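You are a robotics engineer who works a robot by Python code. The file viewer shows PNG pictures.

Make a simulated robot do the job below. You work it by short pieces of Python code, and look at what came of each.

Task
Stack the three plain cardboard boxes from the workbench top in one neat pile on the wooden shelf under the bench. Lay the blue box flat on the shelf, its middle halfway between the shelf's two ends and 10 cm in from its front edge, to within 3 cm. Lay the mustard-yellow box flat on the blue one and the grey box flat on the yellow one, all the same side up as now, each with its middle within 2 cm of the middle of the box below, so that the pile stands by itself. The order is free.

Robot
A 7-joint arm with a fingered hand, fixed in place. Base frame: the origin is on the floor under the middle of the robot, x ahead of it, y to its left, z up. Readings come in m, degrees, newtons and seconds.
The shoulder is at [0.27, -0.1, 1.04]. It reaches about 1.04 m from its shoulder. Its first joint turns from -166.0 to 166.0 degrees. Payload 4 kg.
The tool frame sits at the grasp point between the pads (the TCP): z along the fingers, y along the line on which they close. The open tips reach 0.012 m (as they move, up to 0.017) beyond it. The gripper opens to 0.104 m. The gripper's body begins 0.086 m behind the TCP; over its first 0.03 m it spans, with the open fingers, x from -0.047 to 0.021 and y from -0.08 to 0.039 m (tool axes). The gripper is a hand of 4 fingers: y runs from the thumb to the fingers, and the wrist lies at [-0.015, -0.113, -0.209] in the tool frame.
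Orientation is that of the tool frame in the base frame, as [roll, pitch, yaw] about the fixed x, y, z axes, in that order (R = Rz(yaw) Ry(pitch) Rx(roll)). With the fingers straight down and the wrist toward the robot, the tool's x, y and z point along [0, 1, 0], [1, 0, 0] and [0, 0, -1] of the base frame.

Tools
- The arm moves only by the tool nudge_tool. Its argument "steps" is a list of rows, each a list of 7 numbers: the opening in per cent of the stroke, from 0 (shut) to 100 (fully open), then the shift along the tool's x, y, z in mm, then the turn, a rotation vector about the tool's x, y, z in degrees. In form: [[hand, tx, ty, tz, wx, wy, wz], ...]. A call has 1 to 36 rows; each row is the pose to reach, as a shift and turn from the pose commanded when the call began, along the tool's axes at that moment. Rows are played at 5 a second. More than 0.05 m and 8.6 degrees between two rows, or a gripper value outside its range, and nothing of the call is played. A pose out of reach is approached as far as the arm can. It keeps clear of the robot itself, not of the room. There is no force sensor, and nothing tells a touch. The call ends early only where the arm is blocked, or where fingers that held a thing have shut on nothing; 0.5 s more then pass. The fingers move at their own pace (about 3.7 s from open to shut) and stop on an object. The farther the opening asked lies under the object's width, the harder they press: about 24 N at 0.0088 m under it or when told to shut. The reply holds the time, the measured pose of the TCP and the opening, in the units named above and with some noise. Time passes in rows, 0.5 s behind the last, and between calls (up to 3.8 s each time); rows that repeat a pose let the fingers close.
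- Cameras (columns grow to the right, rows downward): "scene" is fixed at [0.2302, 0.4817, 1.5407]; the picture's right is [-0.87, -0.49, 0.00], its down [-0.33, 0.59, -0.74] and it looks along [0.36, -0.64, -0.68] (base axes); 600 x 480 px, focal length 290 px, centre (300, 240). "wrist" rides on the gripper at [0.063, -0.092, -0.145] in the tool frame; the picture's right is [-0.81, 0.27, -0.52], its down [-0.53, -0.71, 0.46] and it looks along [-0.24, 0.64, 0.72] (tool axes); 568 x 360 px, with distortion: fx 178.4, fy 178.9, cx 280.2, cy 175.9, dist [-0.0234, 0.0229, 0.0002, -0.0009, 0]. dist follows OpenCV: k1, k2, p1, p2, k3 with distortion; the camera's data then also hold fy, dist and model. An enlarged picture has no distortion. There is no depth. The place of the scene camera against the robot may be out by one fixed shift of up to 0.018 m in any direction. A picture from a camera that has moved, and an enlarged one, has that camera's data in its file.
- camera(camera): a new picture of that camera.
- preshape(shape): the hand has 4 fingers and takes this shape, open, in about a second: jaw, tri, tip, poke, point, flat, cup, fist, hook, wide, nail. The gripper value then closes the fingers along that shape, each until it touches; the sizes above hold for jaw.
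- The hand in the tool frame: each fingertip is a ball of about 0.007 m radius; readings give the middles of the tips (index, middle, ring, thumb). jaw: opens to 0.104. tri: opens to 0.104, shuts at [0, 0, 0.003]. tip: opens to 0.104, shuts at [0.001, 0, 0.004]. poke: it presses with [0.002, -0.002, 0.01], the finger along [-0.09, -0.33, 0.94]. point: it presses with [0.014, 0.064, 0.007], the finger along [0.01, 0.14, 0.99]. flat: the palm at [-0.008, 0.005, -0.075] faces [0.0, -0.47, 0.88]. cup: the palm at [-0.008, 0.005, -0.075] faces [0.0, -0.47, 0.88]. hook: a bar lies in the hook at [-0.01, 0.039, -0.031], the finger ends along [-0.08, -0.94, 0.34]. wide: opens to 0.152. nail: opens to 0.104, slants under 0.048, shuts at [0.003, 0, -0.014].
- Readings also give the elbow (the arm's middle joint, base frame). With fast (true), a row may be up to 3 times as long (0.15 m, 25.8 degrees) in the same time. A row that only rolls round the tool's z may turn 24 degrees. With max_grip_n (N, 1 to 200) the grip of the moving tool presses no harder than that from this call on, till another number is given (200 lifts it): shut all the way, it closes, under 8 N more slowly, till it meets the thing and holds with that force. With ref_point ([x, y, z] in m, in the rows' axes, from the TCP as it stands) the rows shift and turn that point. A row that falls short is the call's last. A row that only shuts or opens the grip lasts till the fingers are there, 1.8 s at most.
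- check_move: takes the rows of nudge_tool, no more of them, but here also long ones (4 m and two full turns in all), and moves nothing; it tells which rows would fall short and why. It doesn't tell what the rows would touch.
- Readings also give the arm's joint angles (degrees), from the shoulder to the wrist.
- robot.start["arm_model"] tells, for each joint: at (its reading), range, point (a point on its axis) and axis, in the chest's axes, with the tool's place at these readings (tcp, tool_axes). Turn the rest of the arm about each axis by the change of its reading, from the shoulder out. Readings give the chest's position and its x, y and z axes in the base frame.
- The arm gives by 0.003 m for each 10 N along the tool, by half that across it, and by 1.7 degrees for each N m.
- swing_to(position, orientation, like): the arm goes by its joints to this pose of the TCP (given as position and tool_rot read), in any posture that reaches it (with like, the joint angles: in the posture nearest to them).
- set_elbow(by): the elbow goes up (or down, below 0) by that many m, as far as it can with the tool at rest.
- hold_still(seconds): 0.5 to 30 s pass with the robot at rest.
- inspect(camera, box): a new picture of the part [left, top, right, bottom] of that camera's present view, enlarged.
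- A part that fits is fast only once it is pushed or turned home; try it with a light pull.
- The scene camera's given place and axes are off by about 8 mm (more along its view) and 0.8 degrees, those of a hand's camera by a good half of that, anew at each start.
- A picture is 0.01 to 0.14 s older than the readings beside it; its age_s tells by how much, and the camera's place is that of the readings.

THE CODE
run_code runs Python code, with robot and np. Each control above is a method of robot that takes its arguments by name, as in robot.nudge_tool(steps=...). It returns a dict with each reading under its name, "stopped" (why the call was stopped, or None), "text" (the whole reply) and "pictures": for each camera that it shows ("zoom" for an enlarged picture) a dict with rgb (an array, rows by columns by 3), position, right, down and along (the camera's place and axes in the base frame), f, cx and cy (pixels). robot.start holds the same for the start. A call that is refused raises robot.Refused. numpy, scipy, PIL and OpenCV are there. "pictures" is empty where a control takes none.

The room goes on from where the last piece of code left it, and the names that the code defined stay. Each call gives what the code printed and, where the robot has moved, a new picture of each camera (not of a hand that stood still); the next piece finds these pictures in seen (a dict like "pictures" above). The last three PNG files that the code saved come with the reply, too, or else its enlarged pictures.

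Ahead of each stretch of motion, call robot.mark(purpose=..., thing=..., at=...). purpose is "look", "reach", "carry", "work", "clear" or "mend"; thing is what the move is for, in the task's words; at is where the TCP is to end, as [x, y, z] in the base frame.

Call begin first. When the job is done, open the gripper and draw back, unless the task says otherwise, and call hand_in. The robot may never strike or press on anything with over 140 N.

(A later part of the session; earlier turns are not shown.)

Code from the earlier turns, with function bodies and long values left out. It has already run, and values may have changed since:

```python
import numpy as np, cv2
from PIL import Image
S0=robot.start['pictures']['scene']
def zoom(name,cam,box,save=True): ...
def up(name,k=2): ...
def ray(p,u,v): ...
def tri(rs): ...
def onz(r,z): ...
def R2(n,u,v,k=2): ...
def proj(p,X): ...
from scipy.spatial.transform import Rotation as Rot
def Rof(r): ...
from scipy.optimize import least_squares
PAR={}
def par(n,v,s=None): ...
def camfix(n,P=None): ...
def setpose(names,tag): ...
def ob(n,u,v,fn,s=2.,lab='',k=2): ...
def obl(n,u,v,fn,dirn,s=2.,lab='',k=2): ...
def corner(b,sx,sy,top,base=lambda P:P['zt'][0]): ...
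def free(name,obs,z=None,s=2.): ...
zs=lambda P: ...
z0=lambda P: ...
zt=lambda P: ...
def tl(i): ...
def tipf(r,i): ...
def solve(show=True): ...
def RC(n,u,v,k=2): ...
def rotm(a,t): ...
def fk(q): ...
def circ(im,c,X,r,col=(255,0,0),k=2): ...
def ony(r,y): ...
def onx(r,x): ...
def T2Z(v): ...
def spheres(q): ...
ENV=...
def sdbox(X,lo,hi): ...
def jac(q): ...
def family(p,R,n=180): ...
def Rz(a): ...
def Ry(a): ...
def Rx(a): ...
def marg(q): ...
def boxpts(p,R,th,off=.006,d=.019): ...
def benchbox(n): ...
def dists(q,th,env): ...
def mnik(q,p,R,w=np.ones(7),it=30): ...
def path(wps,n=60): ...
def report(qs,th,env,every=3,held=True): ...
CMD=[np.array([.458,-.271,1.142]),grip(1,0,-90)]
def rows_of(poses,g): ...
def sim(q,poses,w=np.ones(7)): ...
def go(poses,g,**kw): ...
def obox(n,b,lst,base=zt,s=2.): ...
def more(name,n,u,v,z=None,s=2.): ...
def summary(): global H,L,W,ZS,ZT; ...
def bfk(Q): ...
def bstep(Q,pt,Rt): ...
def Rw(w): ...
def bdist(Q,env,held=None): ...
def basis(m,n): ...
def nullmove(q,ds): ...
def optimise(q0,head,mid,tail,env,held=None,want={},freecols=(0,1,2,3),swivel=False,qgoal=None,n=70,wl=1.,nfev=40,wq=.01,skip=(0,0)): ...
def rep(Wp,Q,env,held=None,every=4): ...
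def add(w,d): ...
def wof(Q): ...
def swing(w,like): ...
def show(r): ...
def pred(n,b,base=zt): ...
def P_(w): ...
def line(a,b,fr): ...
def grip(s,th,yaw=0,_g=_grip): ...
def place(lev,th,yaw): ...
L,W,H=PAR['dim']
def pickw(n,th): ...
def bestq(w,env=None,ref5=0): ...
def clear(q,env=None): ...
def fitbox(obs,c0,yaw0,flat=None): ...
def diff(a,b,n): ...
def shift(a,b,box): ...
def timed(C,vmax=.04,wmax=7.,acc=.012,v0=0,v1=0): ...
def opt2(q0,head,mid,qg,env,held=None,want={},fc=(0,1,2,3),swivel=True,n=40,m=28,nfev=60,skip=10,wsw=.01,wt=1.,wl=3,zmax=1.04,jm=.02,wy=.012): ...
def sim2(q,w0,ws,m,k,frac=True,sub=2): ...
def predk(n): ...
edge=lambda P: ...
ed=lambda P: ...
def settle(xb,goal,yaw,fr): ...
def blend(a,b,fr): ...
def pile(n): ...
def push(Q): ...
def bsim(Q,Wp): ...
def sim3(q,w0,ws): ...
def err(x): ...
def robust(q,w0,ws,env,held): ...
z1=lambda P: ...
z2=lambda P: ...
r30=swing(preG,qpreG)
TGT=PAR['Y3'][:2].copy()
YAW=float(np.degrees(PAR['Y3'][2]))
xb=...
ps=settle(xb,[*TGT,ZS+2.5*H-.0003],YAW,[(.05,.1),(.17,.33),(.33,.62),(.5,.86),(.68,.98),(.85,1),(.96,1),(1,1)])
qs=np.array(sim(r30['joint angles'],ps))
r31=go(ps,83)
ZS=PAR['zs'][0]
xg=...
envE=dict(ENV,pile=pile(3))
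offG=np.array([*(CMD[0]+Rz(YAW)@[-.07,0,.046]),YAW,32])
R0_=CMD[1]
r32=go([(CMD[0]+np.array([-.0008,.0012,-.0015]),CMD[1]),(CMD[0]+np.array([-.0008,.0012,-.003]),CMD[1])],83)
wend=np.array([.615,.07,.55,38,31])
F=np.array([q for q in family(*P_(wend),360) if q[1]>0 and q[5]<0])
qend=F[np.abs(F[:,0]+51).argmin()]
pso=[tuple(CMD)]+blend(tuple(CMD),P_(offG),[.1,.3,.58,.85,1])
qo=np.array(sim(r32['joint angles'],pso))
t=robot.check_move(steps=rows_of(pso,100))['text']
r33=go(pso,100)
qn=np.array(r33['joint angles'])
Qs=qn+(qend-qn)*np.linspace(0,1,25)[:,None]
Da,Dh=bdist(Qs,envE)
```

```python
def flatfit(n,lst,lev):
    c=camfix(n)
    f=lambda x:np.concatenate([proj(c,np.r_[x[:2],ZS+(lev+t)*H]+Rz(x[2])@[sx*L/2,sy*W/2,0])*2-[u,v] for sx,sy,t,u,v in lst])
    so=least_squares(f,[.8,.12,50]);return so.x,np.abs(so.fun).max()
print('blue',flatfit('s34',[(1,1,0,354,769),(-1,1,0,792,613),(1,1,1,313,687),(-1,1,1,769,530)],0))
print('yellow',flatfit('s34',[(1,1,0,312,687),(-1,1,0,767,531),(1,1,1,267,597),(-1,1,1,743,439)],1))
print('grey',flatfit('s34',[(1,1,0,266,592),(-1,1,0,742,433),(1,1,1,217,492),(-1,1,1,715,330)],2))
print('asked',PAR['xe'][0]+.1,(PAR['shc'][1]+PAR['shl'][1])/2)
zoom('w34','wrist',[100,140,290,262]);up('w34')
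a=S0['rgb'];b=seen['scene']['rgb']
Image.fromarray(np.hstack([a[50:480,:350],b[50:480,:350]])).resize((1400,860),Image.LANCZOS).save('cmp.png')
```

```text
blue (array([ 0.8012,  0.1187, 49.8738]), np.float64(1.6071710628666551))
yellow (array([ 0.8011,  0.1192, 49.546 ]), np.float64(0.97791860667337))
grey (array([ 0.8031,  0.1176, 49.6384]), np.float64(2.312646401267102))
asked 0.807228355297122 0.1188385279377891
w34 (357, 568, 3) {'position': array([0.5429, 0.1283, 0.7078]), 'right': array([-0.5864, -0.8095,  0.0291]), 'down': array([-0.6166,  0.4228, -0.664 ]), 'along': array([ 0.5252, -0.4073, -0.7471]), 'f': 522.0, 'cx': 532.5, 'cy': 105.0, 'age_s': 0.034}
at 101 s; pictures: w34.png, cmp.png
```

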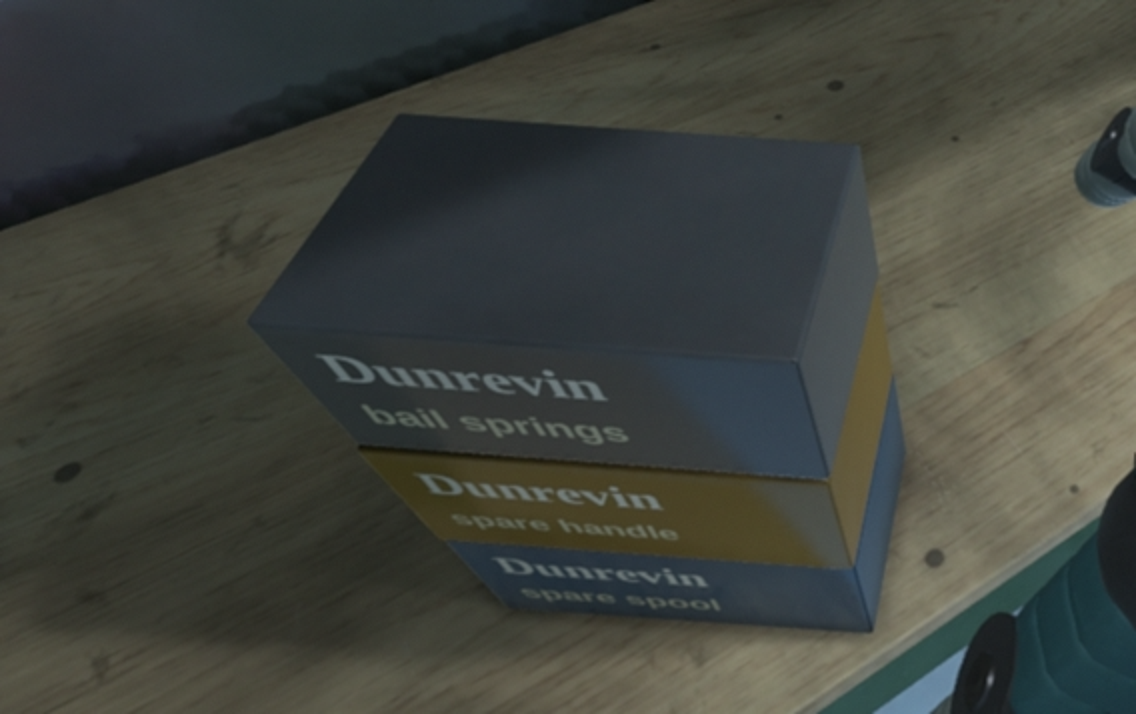

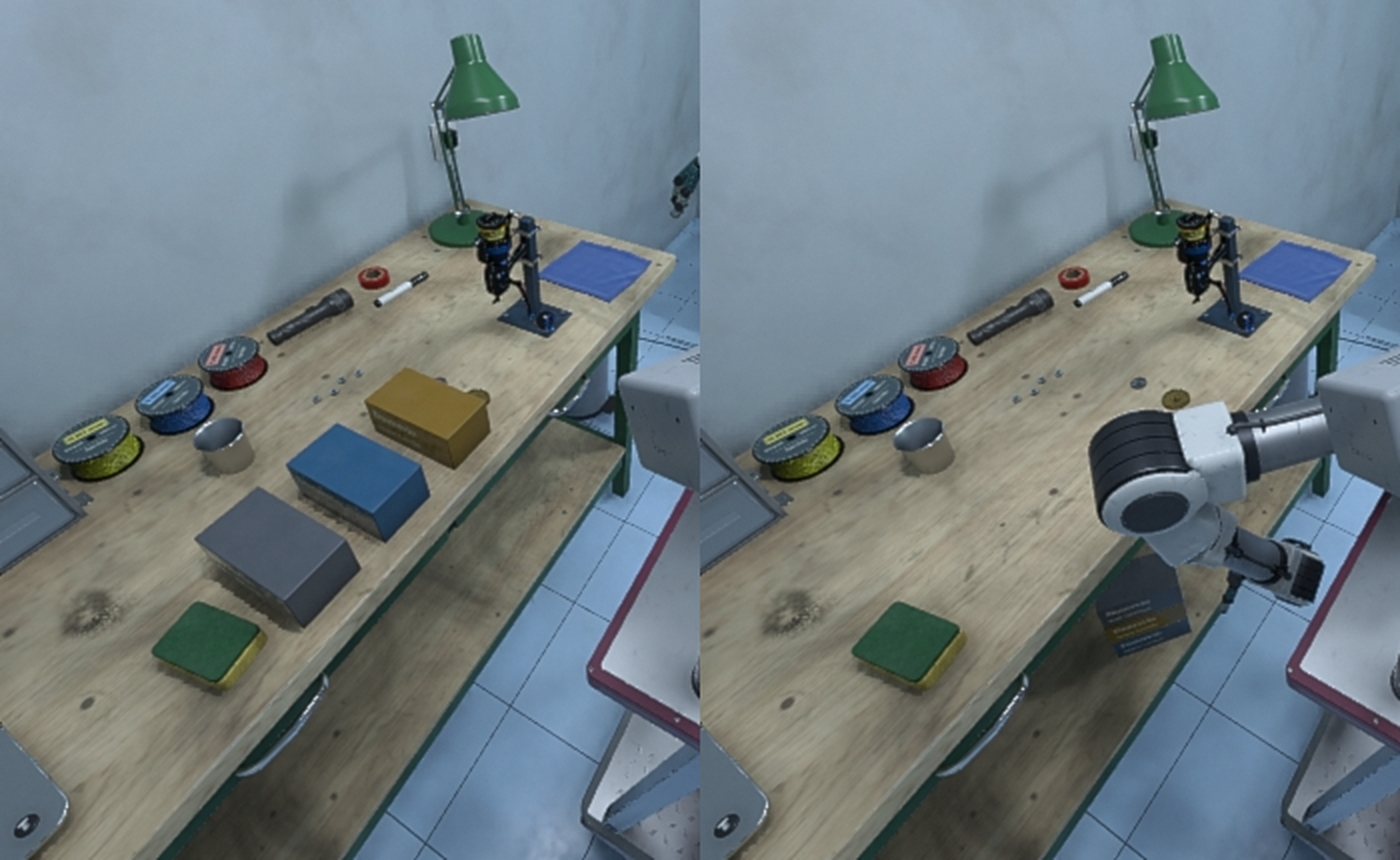

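Request:
hand_in()

```text
Handed in.
```

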